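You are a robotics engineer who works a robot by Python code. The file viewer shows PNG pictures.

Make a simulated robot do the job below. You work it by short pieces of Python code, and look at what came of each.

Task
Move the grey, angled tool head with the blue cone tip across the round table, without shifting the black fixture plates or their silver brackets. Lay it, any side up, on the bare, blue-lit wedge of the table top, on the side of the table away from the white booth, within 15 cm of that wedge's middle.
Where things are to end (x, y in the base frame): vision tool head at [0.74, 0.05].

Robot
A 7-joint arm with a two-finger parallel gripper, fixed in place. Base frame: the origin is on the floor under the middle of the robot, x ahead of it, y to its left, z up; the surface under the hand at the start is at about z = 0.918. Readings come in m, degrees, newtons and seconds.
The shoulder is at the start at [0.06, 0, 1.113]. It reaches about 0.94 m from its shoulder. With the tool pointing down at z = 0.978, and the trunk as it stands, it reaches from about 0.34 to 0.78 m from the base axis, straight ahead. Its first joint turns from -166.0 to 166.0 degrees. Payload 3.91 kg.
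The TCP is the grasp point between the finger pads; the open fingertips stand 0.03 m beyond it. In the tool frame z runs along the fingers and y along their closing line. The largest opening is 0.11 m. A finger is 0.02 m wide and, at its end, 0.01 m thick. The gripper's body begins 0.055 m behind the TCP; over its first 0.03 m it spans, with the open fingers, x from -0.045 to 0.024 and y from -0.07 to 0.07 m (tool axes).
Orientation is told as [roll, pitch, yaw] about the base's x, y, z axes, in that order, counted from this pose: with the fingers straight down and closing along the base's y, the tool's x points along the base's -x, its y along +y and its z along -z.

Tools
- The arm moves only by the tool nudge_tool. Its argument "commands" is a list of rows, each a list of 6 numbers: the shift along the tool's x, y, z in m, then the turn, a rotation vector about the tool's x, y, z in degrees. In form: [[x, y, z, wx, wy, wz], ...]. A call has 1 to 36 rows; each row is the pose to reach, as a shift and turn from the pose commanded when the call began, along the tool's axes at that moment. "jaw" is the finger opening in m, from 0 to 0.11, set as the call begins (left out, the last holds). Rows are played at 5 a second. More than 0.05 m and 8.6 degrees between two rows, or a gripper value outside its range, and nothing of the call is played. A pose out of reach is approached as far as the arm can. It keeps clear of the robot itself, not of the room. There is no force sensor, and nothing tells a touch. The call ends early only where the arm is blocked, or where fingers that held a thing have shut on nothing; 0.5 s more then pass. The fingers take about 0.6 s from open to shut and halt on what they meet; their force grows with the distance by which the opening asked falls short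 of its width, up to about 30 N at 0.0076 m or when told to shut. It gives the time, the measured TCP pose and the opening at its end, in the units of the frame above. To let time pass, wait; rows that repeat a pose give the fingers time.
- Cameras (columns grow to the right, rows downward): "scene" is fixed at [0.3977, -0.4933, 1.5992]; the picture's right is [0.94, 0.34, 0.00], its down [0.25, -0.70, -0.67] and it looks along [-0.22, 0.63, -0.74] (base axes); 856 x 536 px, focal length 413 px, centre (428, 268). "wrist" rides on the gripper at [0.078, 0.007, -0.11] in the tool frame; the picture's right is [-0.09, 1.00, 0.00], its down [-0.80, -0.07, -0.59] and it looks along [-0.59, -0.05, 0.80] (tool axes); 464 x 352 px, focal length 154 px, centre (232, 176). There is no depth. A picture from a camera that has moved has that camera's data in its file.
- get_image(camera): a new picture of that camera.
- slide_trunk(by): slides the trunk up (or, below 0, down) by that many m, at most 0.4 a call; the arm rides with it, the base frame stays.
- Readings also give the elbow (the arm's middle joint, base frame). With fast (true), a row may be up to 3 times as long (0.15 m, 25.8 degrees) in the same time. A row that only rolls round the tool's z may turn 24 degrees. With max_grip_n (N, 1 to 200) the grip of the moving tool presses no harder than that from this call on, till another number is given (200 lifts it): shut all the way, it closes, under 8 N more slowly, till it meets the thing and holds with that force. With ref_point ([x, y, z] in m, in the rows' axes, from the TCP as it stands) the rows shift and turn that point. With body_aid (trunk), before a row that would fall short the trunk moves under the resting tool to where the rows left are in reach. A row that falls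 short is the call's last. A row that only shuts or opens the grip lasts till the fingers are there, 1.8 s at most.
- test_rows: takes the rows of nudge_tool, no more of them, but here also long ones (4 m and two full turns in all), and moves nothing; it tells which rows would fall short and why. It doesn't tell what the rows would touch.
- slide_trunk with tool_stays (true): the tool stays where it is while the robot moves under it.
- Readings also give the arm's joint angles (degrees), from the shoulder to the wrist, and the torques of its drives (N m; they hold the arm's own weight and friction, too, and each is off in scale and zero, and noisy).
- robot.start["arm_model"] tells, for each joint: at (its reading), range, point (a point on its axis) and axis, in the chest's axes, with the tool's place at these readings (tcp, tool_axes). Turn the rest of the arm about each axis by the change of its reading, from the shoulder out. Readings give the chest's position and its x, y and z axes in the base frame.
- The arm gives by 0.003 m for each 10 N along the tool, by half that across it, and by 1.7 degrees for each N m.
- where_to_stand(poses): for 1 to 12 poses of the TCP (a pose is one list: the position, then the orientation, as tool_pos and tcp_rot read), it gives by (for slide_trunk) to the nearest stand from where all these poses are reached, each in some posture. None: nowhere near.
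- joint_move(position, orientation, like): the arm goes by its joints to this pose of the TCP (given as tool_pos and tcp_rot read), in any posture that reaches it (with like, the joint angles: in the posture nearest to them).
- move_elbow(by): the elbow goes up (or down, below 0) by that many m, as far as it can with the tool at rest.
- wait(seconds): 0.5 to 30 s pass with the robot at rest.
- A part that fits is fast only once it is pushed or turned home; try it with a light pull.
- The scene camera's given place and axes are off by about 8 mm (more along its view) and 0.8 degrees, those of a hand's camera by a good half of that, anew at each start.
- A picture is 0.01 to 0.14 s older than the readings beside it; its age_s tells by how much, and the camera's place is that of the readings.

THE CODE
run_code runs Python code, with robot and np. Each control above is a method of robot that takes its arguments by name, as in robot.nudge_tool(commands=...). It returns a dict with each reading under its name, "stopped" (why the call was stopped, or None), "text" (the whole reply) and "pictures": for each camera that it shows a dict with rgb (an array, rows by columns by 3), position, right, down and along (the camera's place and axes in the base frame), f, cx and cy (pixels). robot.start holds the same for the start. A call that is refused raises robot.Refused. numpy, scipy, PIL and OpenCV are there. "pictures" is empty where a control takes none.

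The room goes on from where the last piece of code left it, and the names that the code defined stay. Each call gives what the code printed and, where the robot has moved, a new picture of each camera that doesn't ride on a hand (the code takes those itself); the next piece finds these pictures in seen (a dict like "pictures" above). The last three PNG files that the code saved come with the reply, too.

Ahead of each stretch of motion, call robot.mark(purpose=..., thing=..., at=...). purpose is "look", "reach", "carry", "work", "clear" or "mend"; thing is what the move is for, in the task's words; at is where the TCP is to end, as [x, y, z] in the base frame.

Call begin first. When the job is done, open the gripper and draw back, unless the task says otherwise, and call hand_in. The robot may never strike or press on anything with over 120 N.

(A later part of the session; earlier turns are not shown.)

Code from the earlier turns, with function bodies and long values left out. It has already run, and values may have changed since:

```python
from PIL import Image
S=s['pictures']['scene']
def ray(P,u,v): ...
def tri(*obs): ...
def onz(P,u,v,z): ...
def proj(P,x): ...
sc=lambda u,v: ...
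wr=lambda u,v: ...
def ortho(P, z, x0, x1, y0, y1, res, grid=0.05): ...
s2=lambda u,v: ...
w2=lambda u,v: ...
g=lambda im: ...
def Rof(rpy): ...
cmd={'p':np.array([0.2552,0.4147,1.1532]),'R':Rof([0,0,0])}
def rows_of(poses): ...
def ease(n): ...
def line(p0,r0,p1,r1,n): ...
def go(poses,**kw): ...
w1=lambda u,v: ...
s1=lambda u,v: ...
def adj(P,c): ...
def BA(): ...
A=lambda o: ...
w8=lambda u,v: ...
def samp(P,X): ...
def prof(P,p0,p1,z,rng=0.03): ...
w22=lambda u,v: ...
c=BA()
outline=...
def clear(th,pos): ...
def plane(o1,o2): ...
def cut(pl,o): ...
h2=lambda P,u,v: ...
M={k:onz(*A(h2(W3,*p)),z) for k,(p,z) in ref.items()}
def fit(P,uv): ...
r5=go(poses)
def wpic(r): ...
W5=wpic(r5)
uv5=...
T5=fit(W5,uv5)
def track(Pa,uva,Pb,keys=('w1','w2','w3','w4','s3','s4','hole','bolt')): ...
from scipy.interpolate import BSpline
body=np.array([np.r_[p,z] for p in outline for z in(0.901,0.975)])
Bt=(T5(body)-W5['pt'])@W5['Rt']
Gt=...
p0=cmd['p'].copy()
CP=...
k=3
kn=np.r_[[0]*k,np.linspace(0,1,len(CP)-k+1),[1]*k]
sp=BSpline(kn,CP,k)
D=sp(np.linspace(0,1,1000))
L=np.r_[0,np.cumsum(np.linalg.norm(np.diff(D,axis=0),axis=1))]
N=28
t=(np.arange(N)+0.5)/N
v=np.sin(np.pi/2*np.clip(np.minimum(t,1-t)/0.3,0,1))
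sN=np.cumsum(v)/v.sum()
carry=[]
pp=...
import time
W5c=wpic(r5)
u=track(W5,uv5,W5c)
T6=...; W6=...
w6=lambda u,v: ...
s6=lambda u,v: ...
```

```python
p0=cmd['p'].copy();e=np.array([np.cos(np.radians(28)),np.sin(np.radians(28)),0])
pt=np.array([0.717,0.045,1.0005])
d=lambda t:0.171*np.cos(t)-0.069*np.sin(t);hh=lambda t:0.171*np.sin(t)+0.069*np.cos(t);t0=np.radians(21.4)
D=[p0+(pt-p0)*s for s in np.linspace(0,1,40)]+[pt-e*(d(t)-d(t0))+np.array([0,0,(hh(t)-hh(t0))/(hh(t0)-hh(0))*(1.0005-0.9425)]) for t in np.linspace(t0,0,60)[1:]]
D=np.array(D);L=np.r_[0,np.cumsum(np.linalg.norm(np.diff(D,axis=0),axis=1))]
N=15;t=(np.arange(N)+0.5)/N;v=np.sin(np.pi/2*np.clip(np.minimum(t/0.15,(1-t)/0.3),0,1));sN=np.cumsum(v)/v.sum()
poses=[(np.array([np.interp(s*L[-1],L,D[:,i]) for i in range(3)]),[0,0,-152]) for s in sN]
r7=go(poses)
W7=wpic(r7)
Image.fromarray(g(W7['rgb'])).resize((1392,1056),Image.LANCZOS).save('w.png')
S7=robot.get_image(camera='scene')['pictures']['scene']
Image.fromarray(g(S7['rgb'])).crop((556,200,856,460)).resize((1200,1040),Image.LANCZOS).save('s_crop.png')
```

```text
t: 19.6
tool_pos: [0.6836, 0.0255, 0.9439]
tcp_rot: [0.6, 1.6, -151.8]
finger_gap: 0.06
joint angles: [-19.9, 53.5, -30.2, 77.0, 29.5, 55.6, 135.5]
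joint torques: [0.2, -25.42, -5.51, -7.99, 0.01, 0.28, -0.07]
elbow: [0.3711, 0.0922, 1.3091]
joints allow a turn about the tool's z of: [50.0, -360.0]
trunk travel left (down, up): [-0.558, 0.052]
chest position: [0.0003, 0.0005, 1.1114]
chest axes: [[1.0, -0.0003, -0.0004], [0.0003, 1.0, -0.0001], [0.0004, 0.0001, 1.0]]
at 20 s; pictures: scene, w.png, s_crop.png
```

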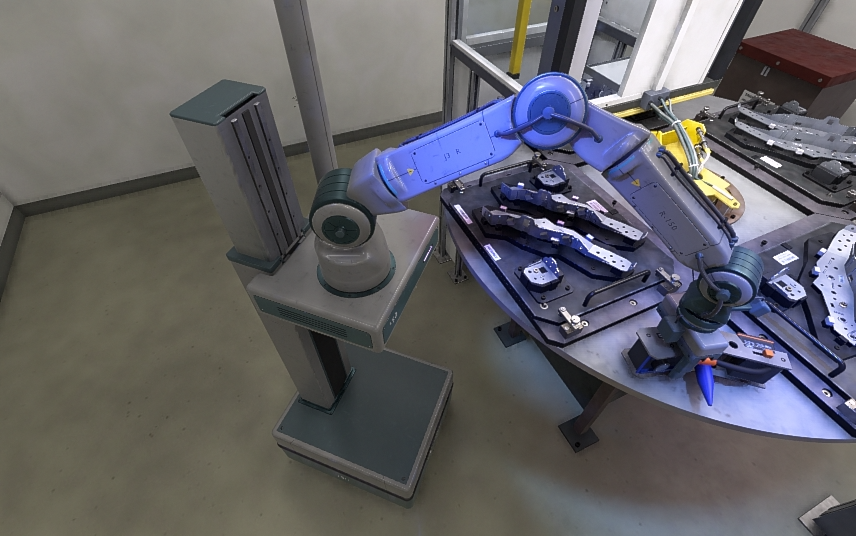

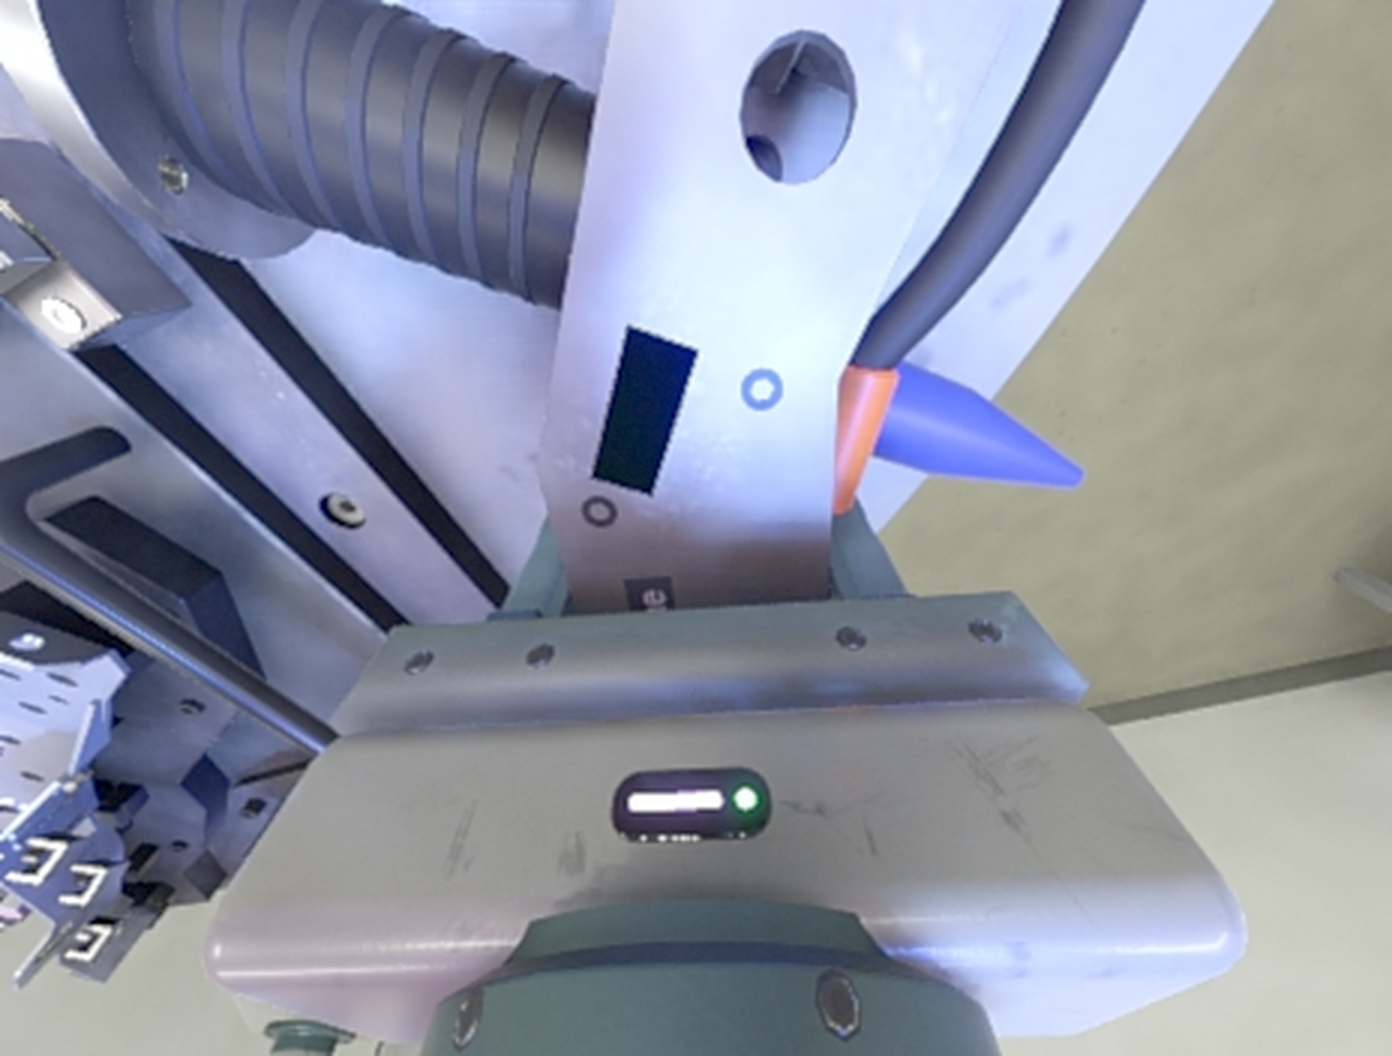

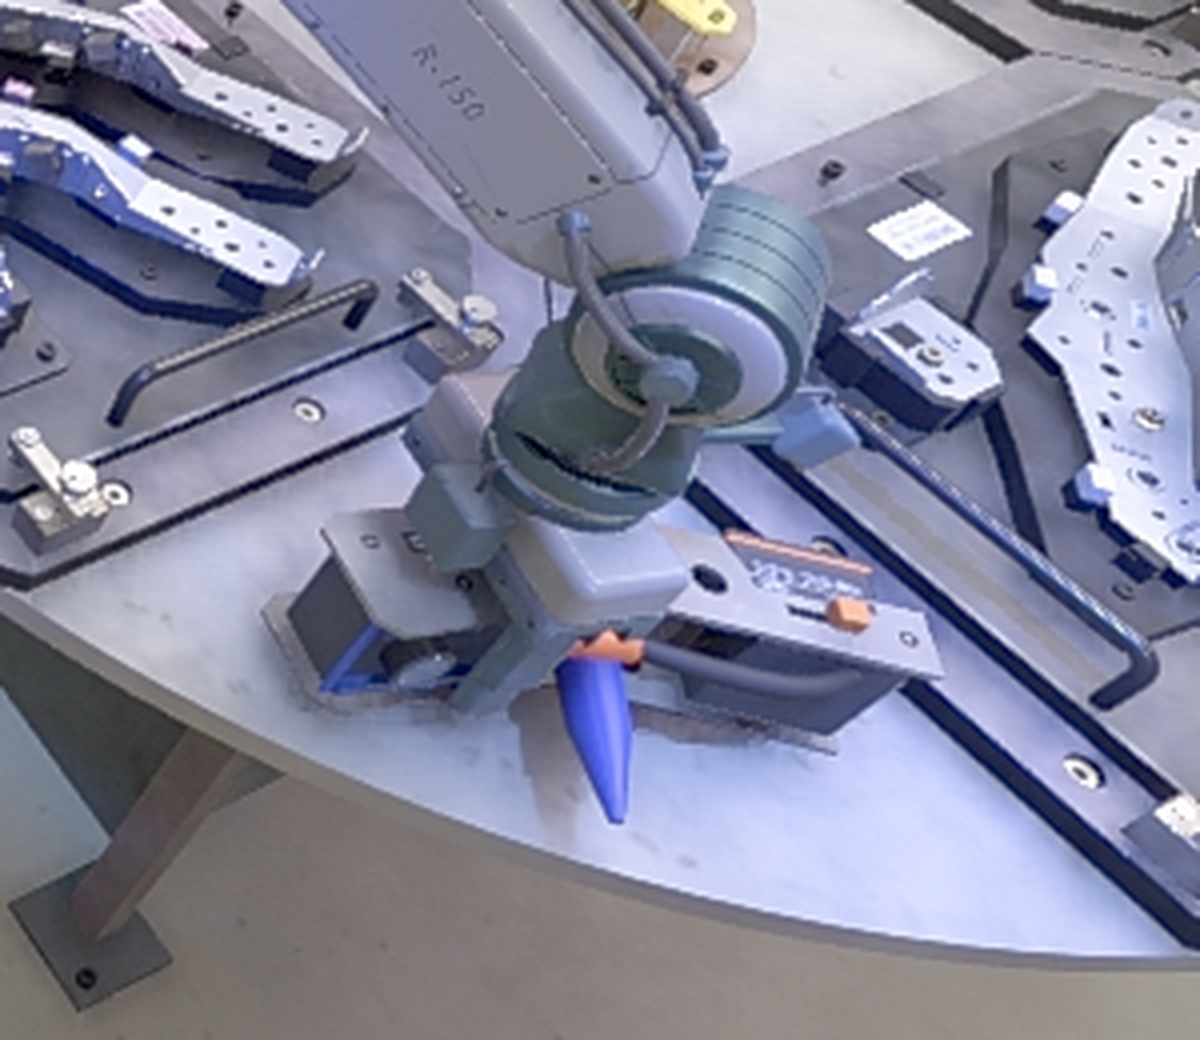

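```python
uv7={k:np.array(p)/3 for k,p in {'w1':(627,324),'w2':(699,350),'w3':(652,496),'w4':(591,479),'s3':(762,389),'s4':(599,511),'tip':(1083,476),'hole':(798,107),'bolt':(173,175)}.items()}
T7=fit(W7,uv7)
w7=lambda u,v:(W7,u/3,v/3)
print('tip',tri(A(w7(1083,476)),A(s6(618,822))),'hole',tri(A(w7(798,107)),A(s6(708,577))),'screw',tri(A(w7(346,508)),A(s6(308,410)),A(w6(485,469))))
```

```text
rms 0.37 rot in tool [ 0.  -3.9 -1.1] pivot in tool [ 0.0014 -0.0012 -0.0336] was [ 0.0009 -0.0001 -0.0369]
rpy [ -1.9  -1.6 -85.6] centre [0.7325 0.0511 0.9423]
[[ 0.857   0.0325  0.903 ]
 [ 0.8545  0.0654  0.9021]
 [ 0.608   0.0116  0.9112]
 [ 0.6415 -0.032   0.9115]
 [ 0.7018  0.0698  0.9066]]
tip (array([ 0.7427, -0.0644,  0.9458]), [0.0002, 0.0002]) hole (array([0.7714, 0.0498, 0.9772]), [0.0002, 0.0002]) screw (array([0.623 , 0.1394, 0.9171]), [0.0006, 0.0005, 0.001])
at 20 s; pictures: none, as the robot has not moved
```

```python
p0=cmd['p'].copy();p1=p0-0.003*e+np.array([0,0,-0.0077])
r8=go(line(p0,[0,0,-152],p1,[0,0,-152],3))
robot.mark(purpose='clear',thing='grey, angled tool head with the blue cone tip',at=[0.655,0.02,1.13])
r9=go([(p1,[0,0,-152])],jaw=0.078)
W9=wpic(r9)
Image.fromarray(g(W9['rgb'])).resize((1392,1056),Image.LANCZOS).save('w.png')
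S9=robot.get_image(camera='scene')['pictures']['scene']
Image.fromarray(g(S9['rgb'])).crop((556,200,856,460)).resize((1200,1040),Image.LANCZOS).save('s_crop.png')
```

```text
t: 20.7
tool_pos: [0.681, 0.0249, 0.9364]
tcp_rot: [0.6, 1.9, -151.9]
finger_gap: 0.06
joint angles: [-19.8, 53.5, -29.8, 78.2, 30.0, 54.0, 134.9]
joint torques: [0.43, -23.5, -5.24, -6.57, -0.33, 0.9, -0.03]
elbow: [0.3707, 0.0926, 1.3083]
joints allow a turn about the tool's z of: [50.0, -360.0]
trunk travel left (down, up): [-0.558, 0.052]
chest position: [0.0003, 0.0006, 1.1114]
chest axes: [[1.0, 0.0002, -0.0005], [-0.0002, 1.0, -0.0002], [0.0005, 0.0002, 1.0]]
t: 22.0
tool_pos: [0.6791, 0.0264, 0.9351]
tcp_rot: [-0.1, -0.1, -151.9]
finger_gap: 0.0775
joint angles: [-19.6, 54.8, -30.0, 75.9, 29.3, 57.0, 135.9]
joint torques: [-0.13, -22.02, -4.76, -6.13, -0.04, 0.03, -0.11]
elbow: [0.3783, 0.0906, 1.303]
joints allow a turn about the tool's z of: [50.0, -360.0]
trunk travel left (down, up): [-0.558, 0.052]
chest position: [-0.0, 0.0006, 1.1114]
chest axes: [[1.0, -0.0001, -0.0002], [0.0001, 1.0, -0.0002], [0.0002, 0.0002, 1.0]]
at 22 s; pictures: scene, w.png, s_crop.png
```

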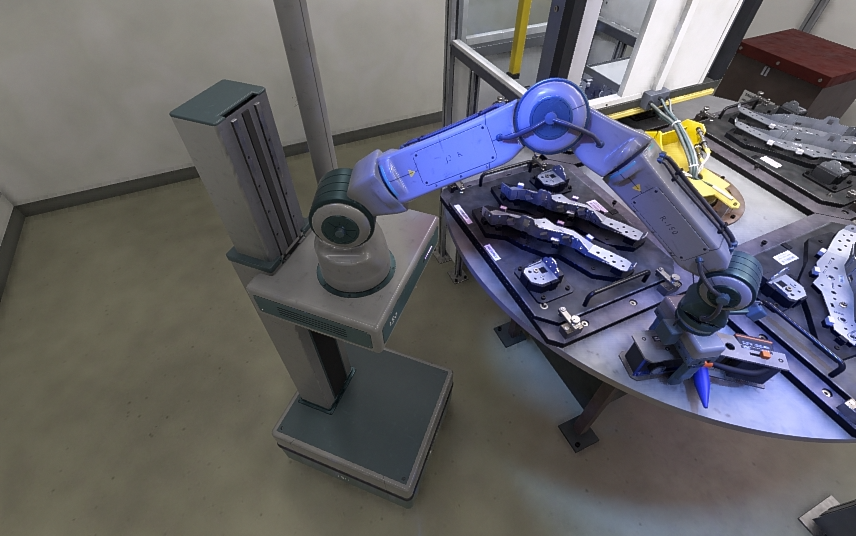

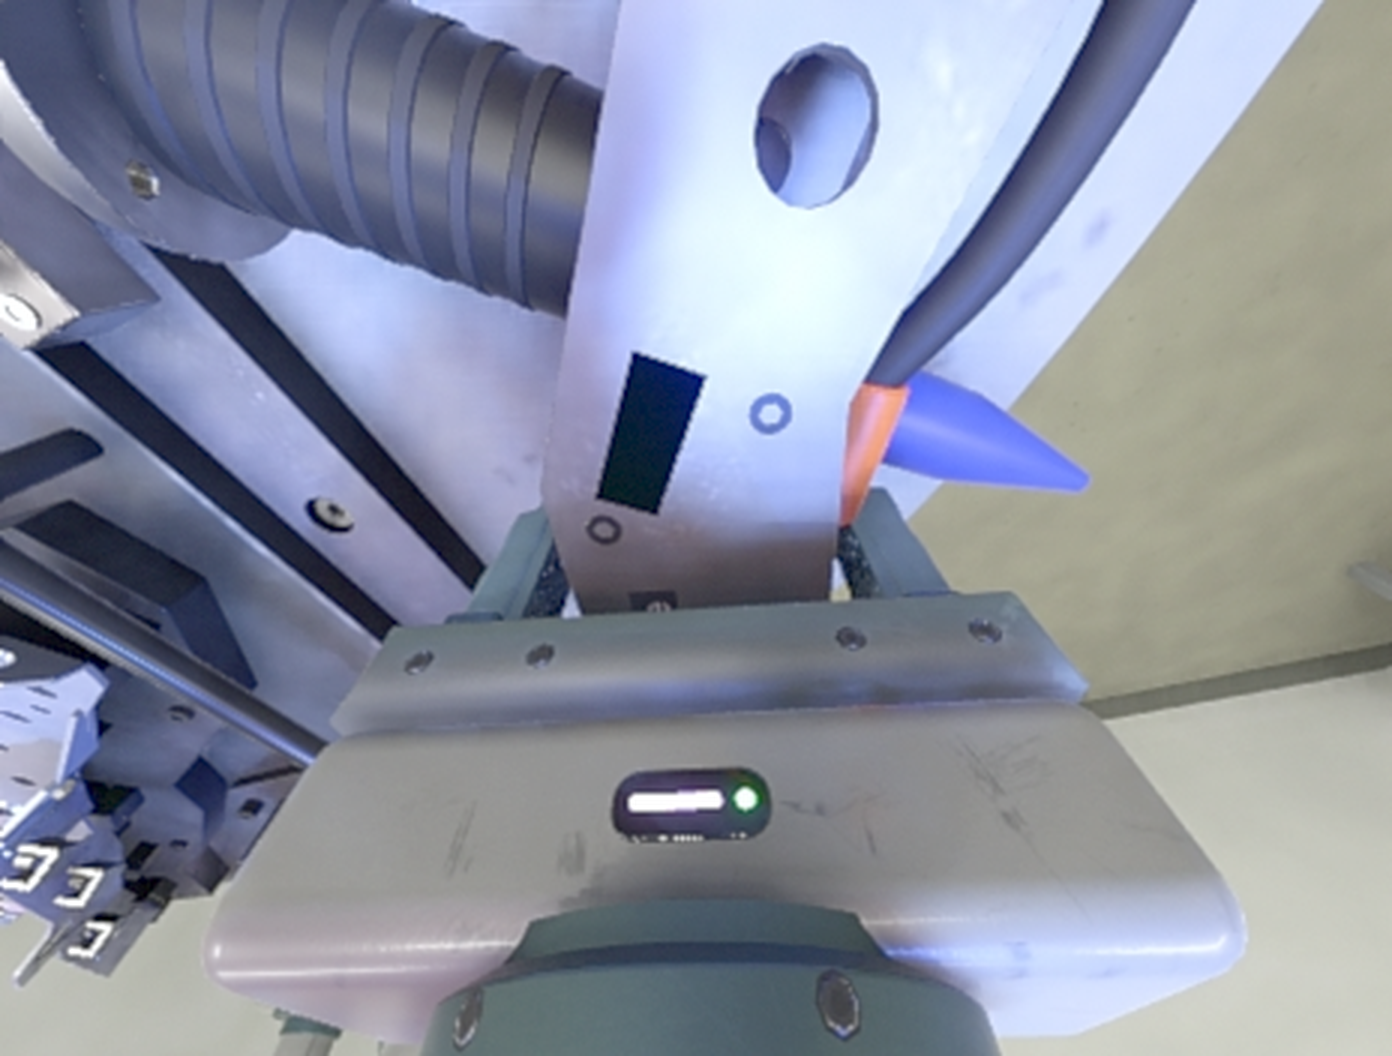

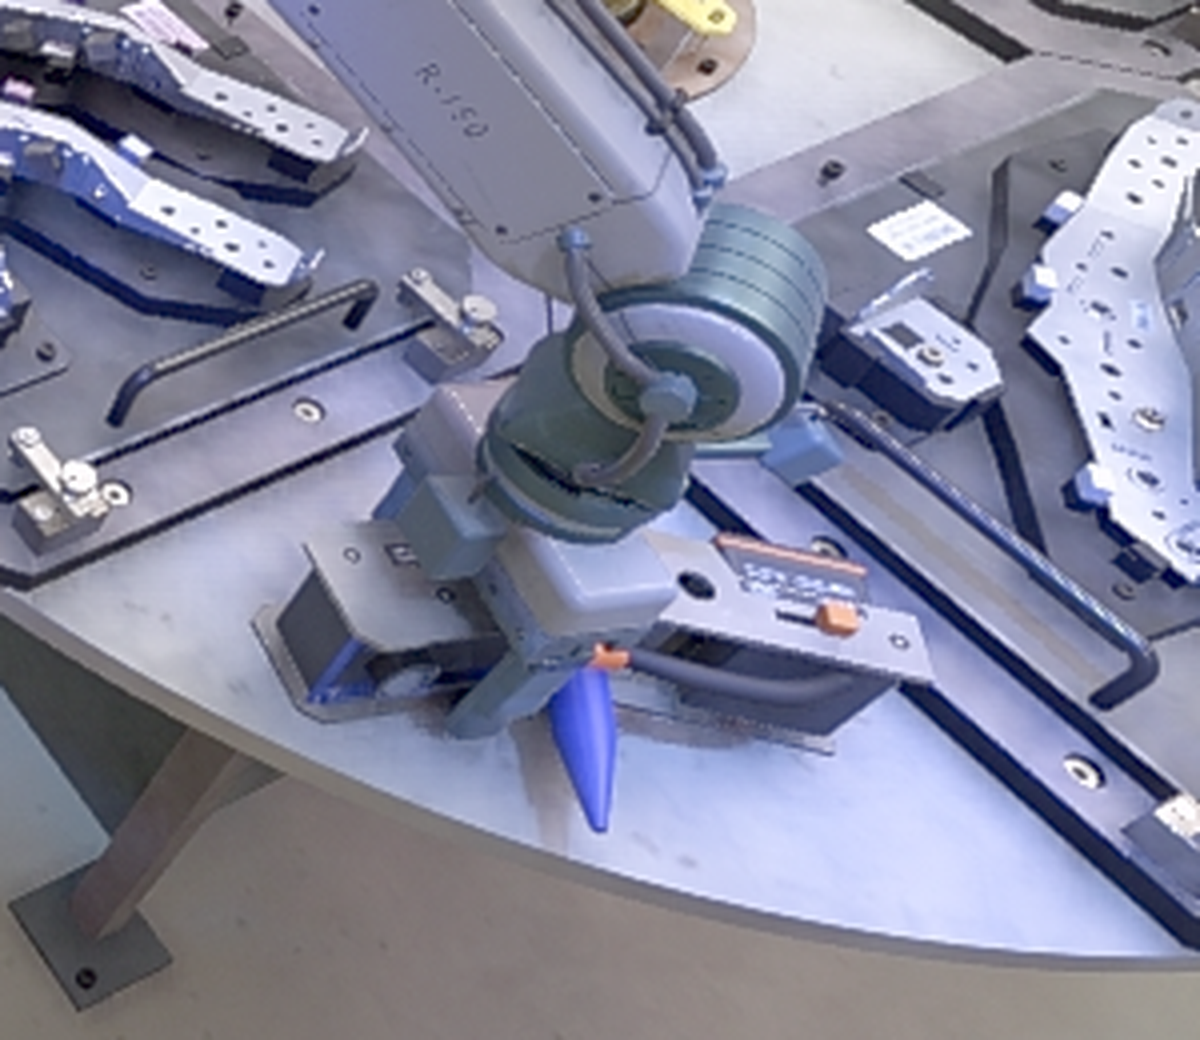

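```python
p0=cmd['p'].copy();p1=np.array([0.655,0.02,1.13]);poses=[]
for s in ease(9):
    h=np.clip((s-0.45)/0.55,0,1)**2
    poses.append((np.r_[p0[:2]+(p1[:2]-p0[:2])*h,p0[2]+(p1[2]-p0[2])*s],[0,0,-152]))
r10=go(poses)
W10=wpic(r10);S10=robot.get_image(camera='scene')['pictures']['scene']
Image.fromarray(W10['rgb']).resize((1392,1056),Image.LANCZOS).save('w.png')
Image.fromarray(np.hstack([S['rgb'][60:460,430:],S10['rgb'][60:460,430:]])).resize((1704,800),Image.LANCZOS).save('cmp.png')
Image.fromarray(ortho(adj(W10,c),0.937,0.52,0.95,-0.12,0.28,0.0005)).save('o1.png')
```

```text
t: 24.3
tool_pos: [0.6561, 0.0194, 1.1295]
tcp_rot: [-0.1, -0.1, -151.9]
finger_gap: 0.0775
joint angles: [-22.2, 39.1, -35.4, 71.8, 22.2, 75.8, 139.4]
joint torques: [-0.62, -19.78, -4.23, -7.53, -0.09, -0.01, -0.08]
elbow: [0.3143, 0.0808, 1.3901]
joints allow a turn about the tool's z of: [40.0, -350.0]
trunk travel left (down, up): [-0.558, 0.052]
chest position: [-0.0001, 0.0005, 1.1114]
chest axes: [[1.0, 0.0, -0.0001], [0.0, 1.0, -0.0001], [0.0001, 0.0001, 1.0]]
at 24 s; pictures: scene, w.png, cmp.png, o1.png
```

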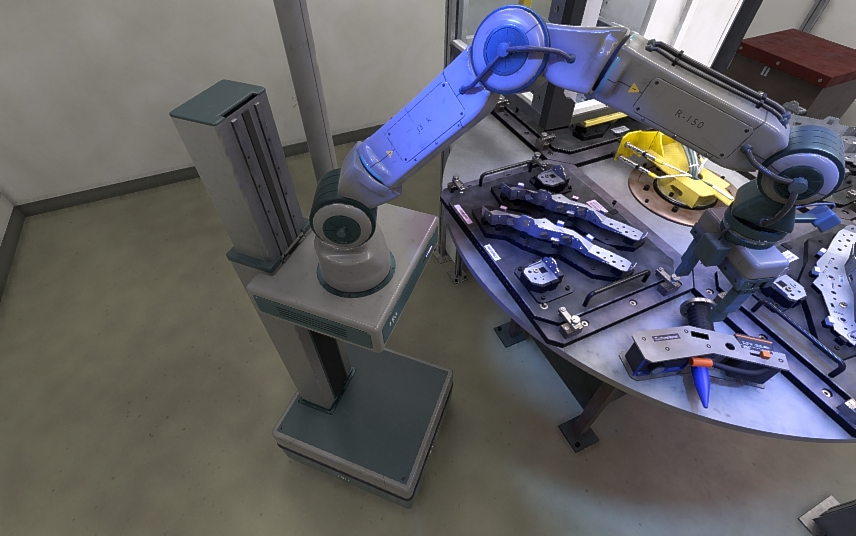

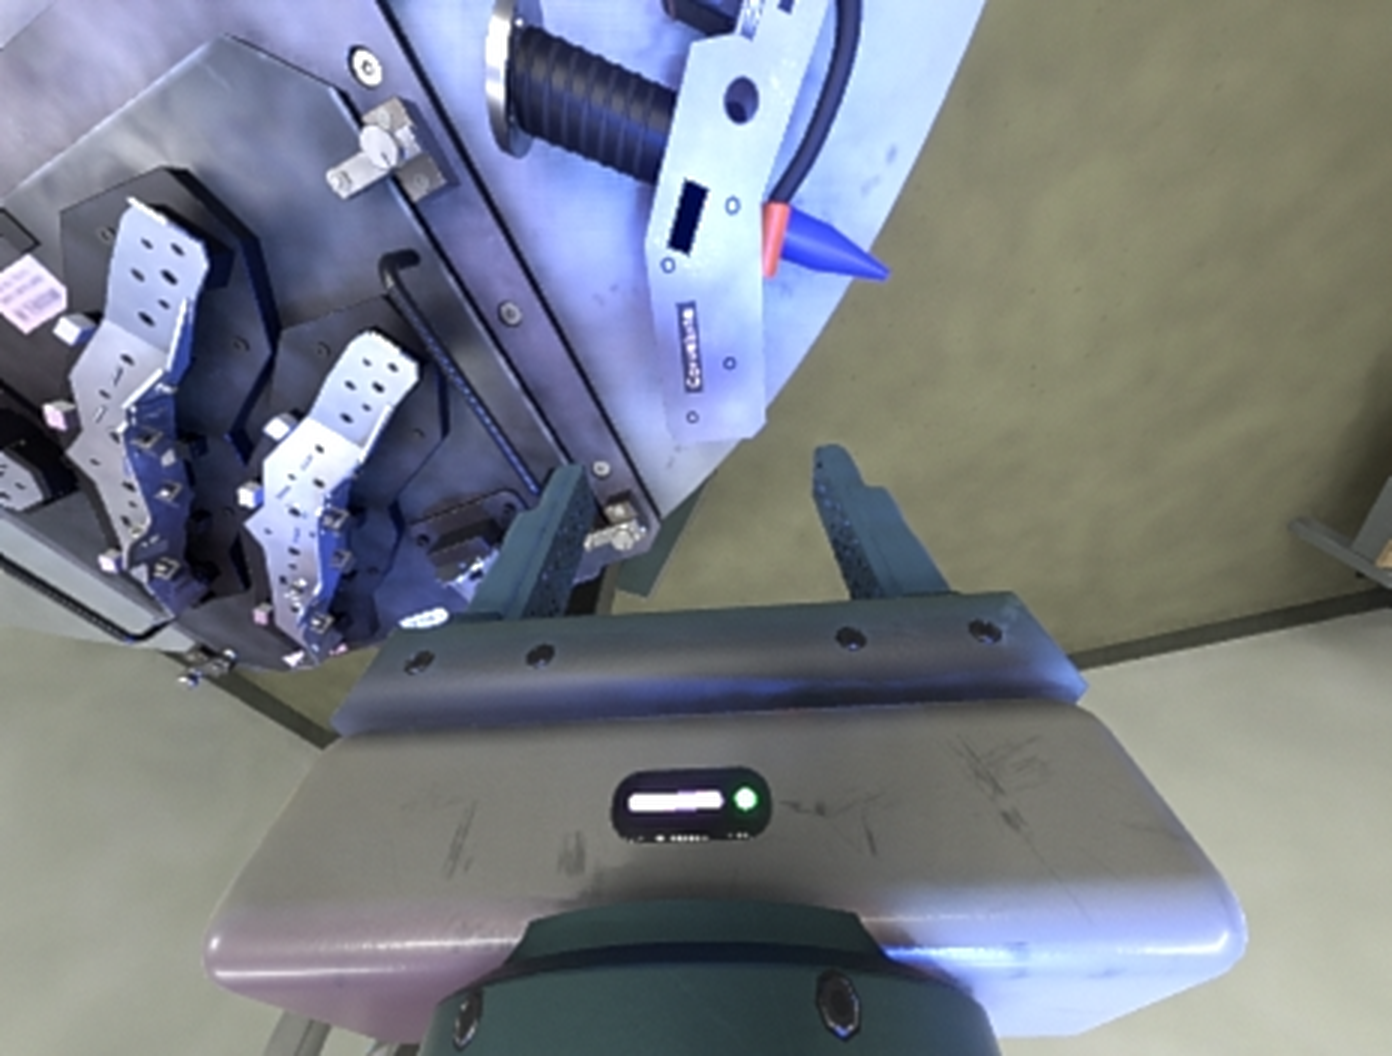

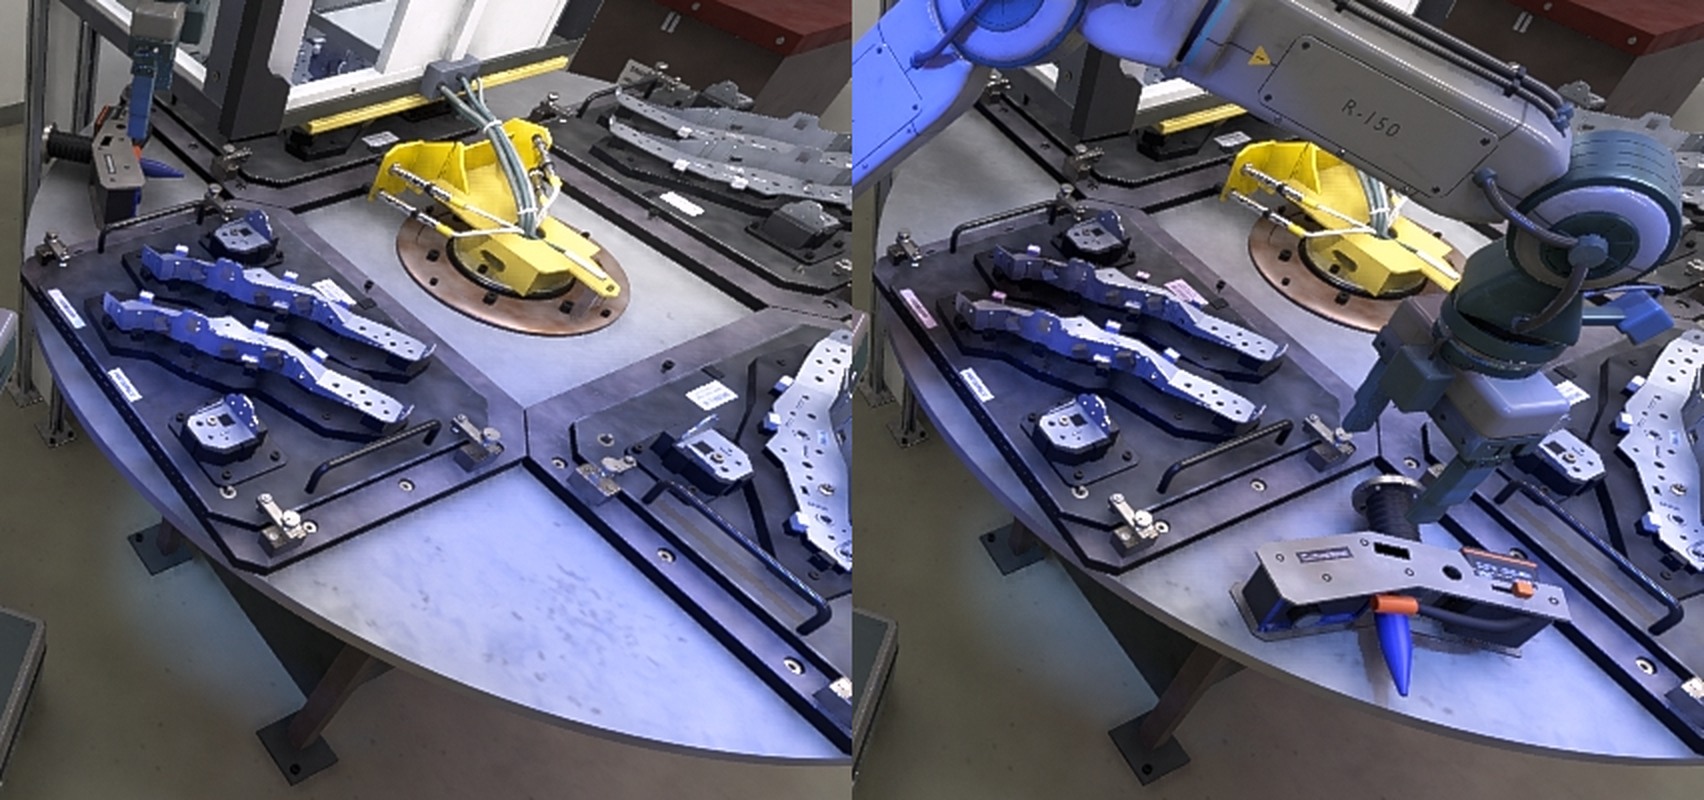

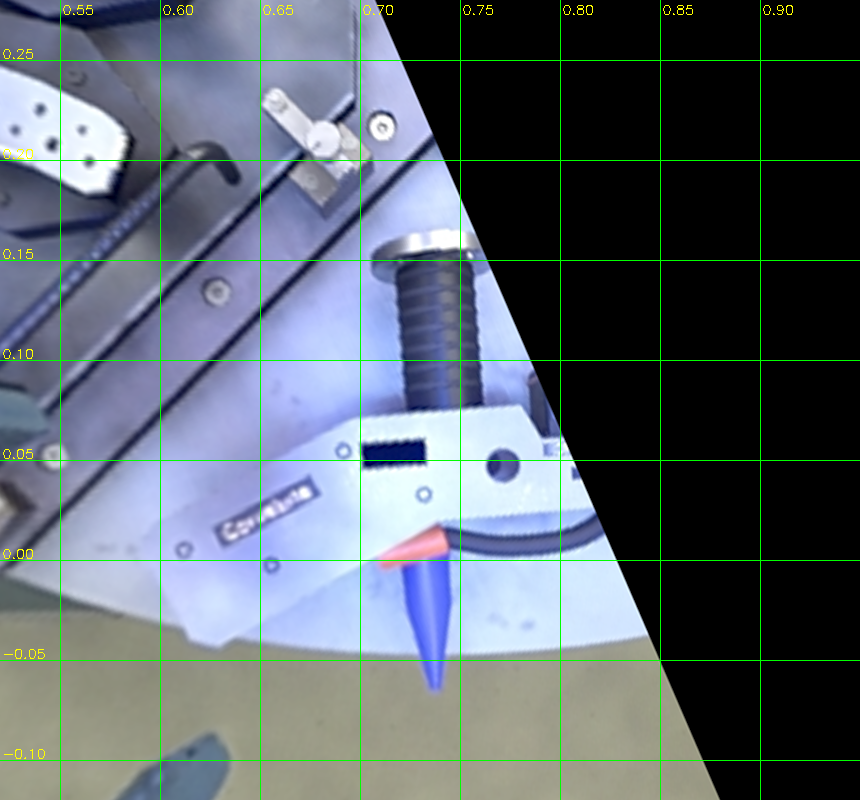

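Request:
hand_in()

```text
Handed in.
```

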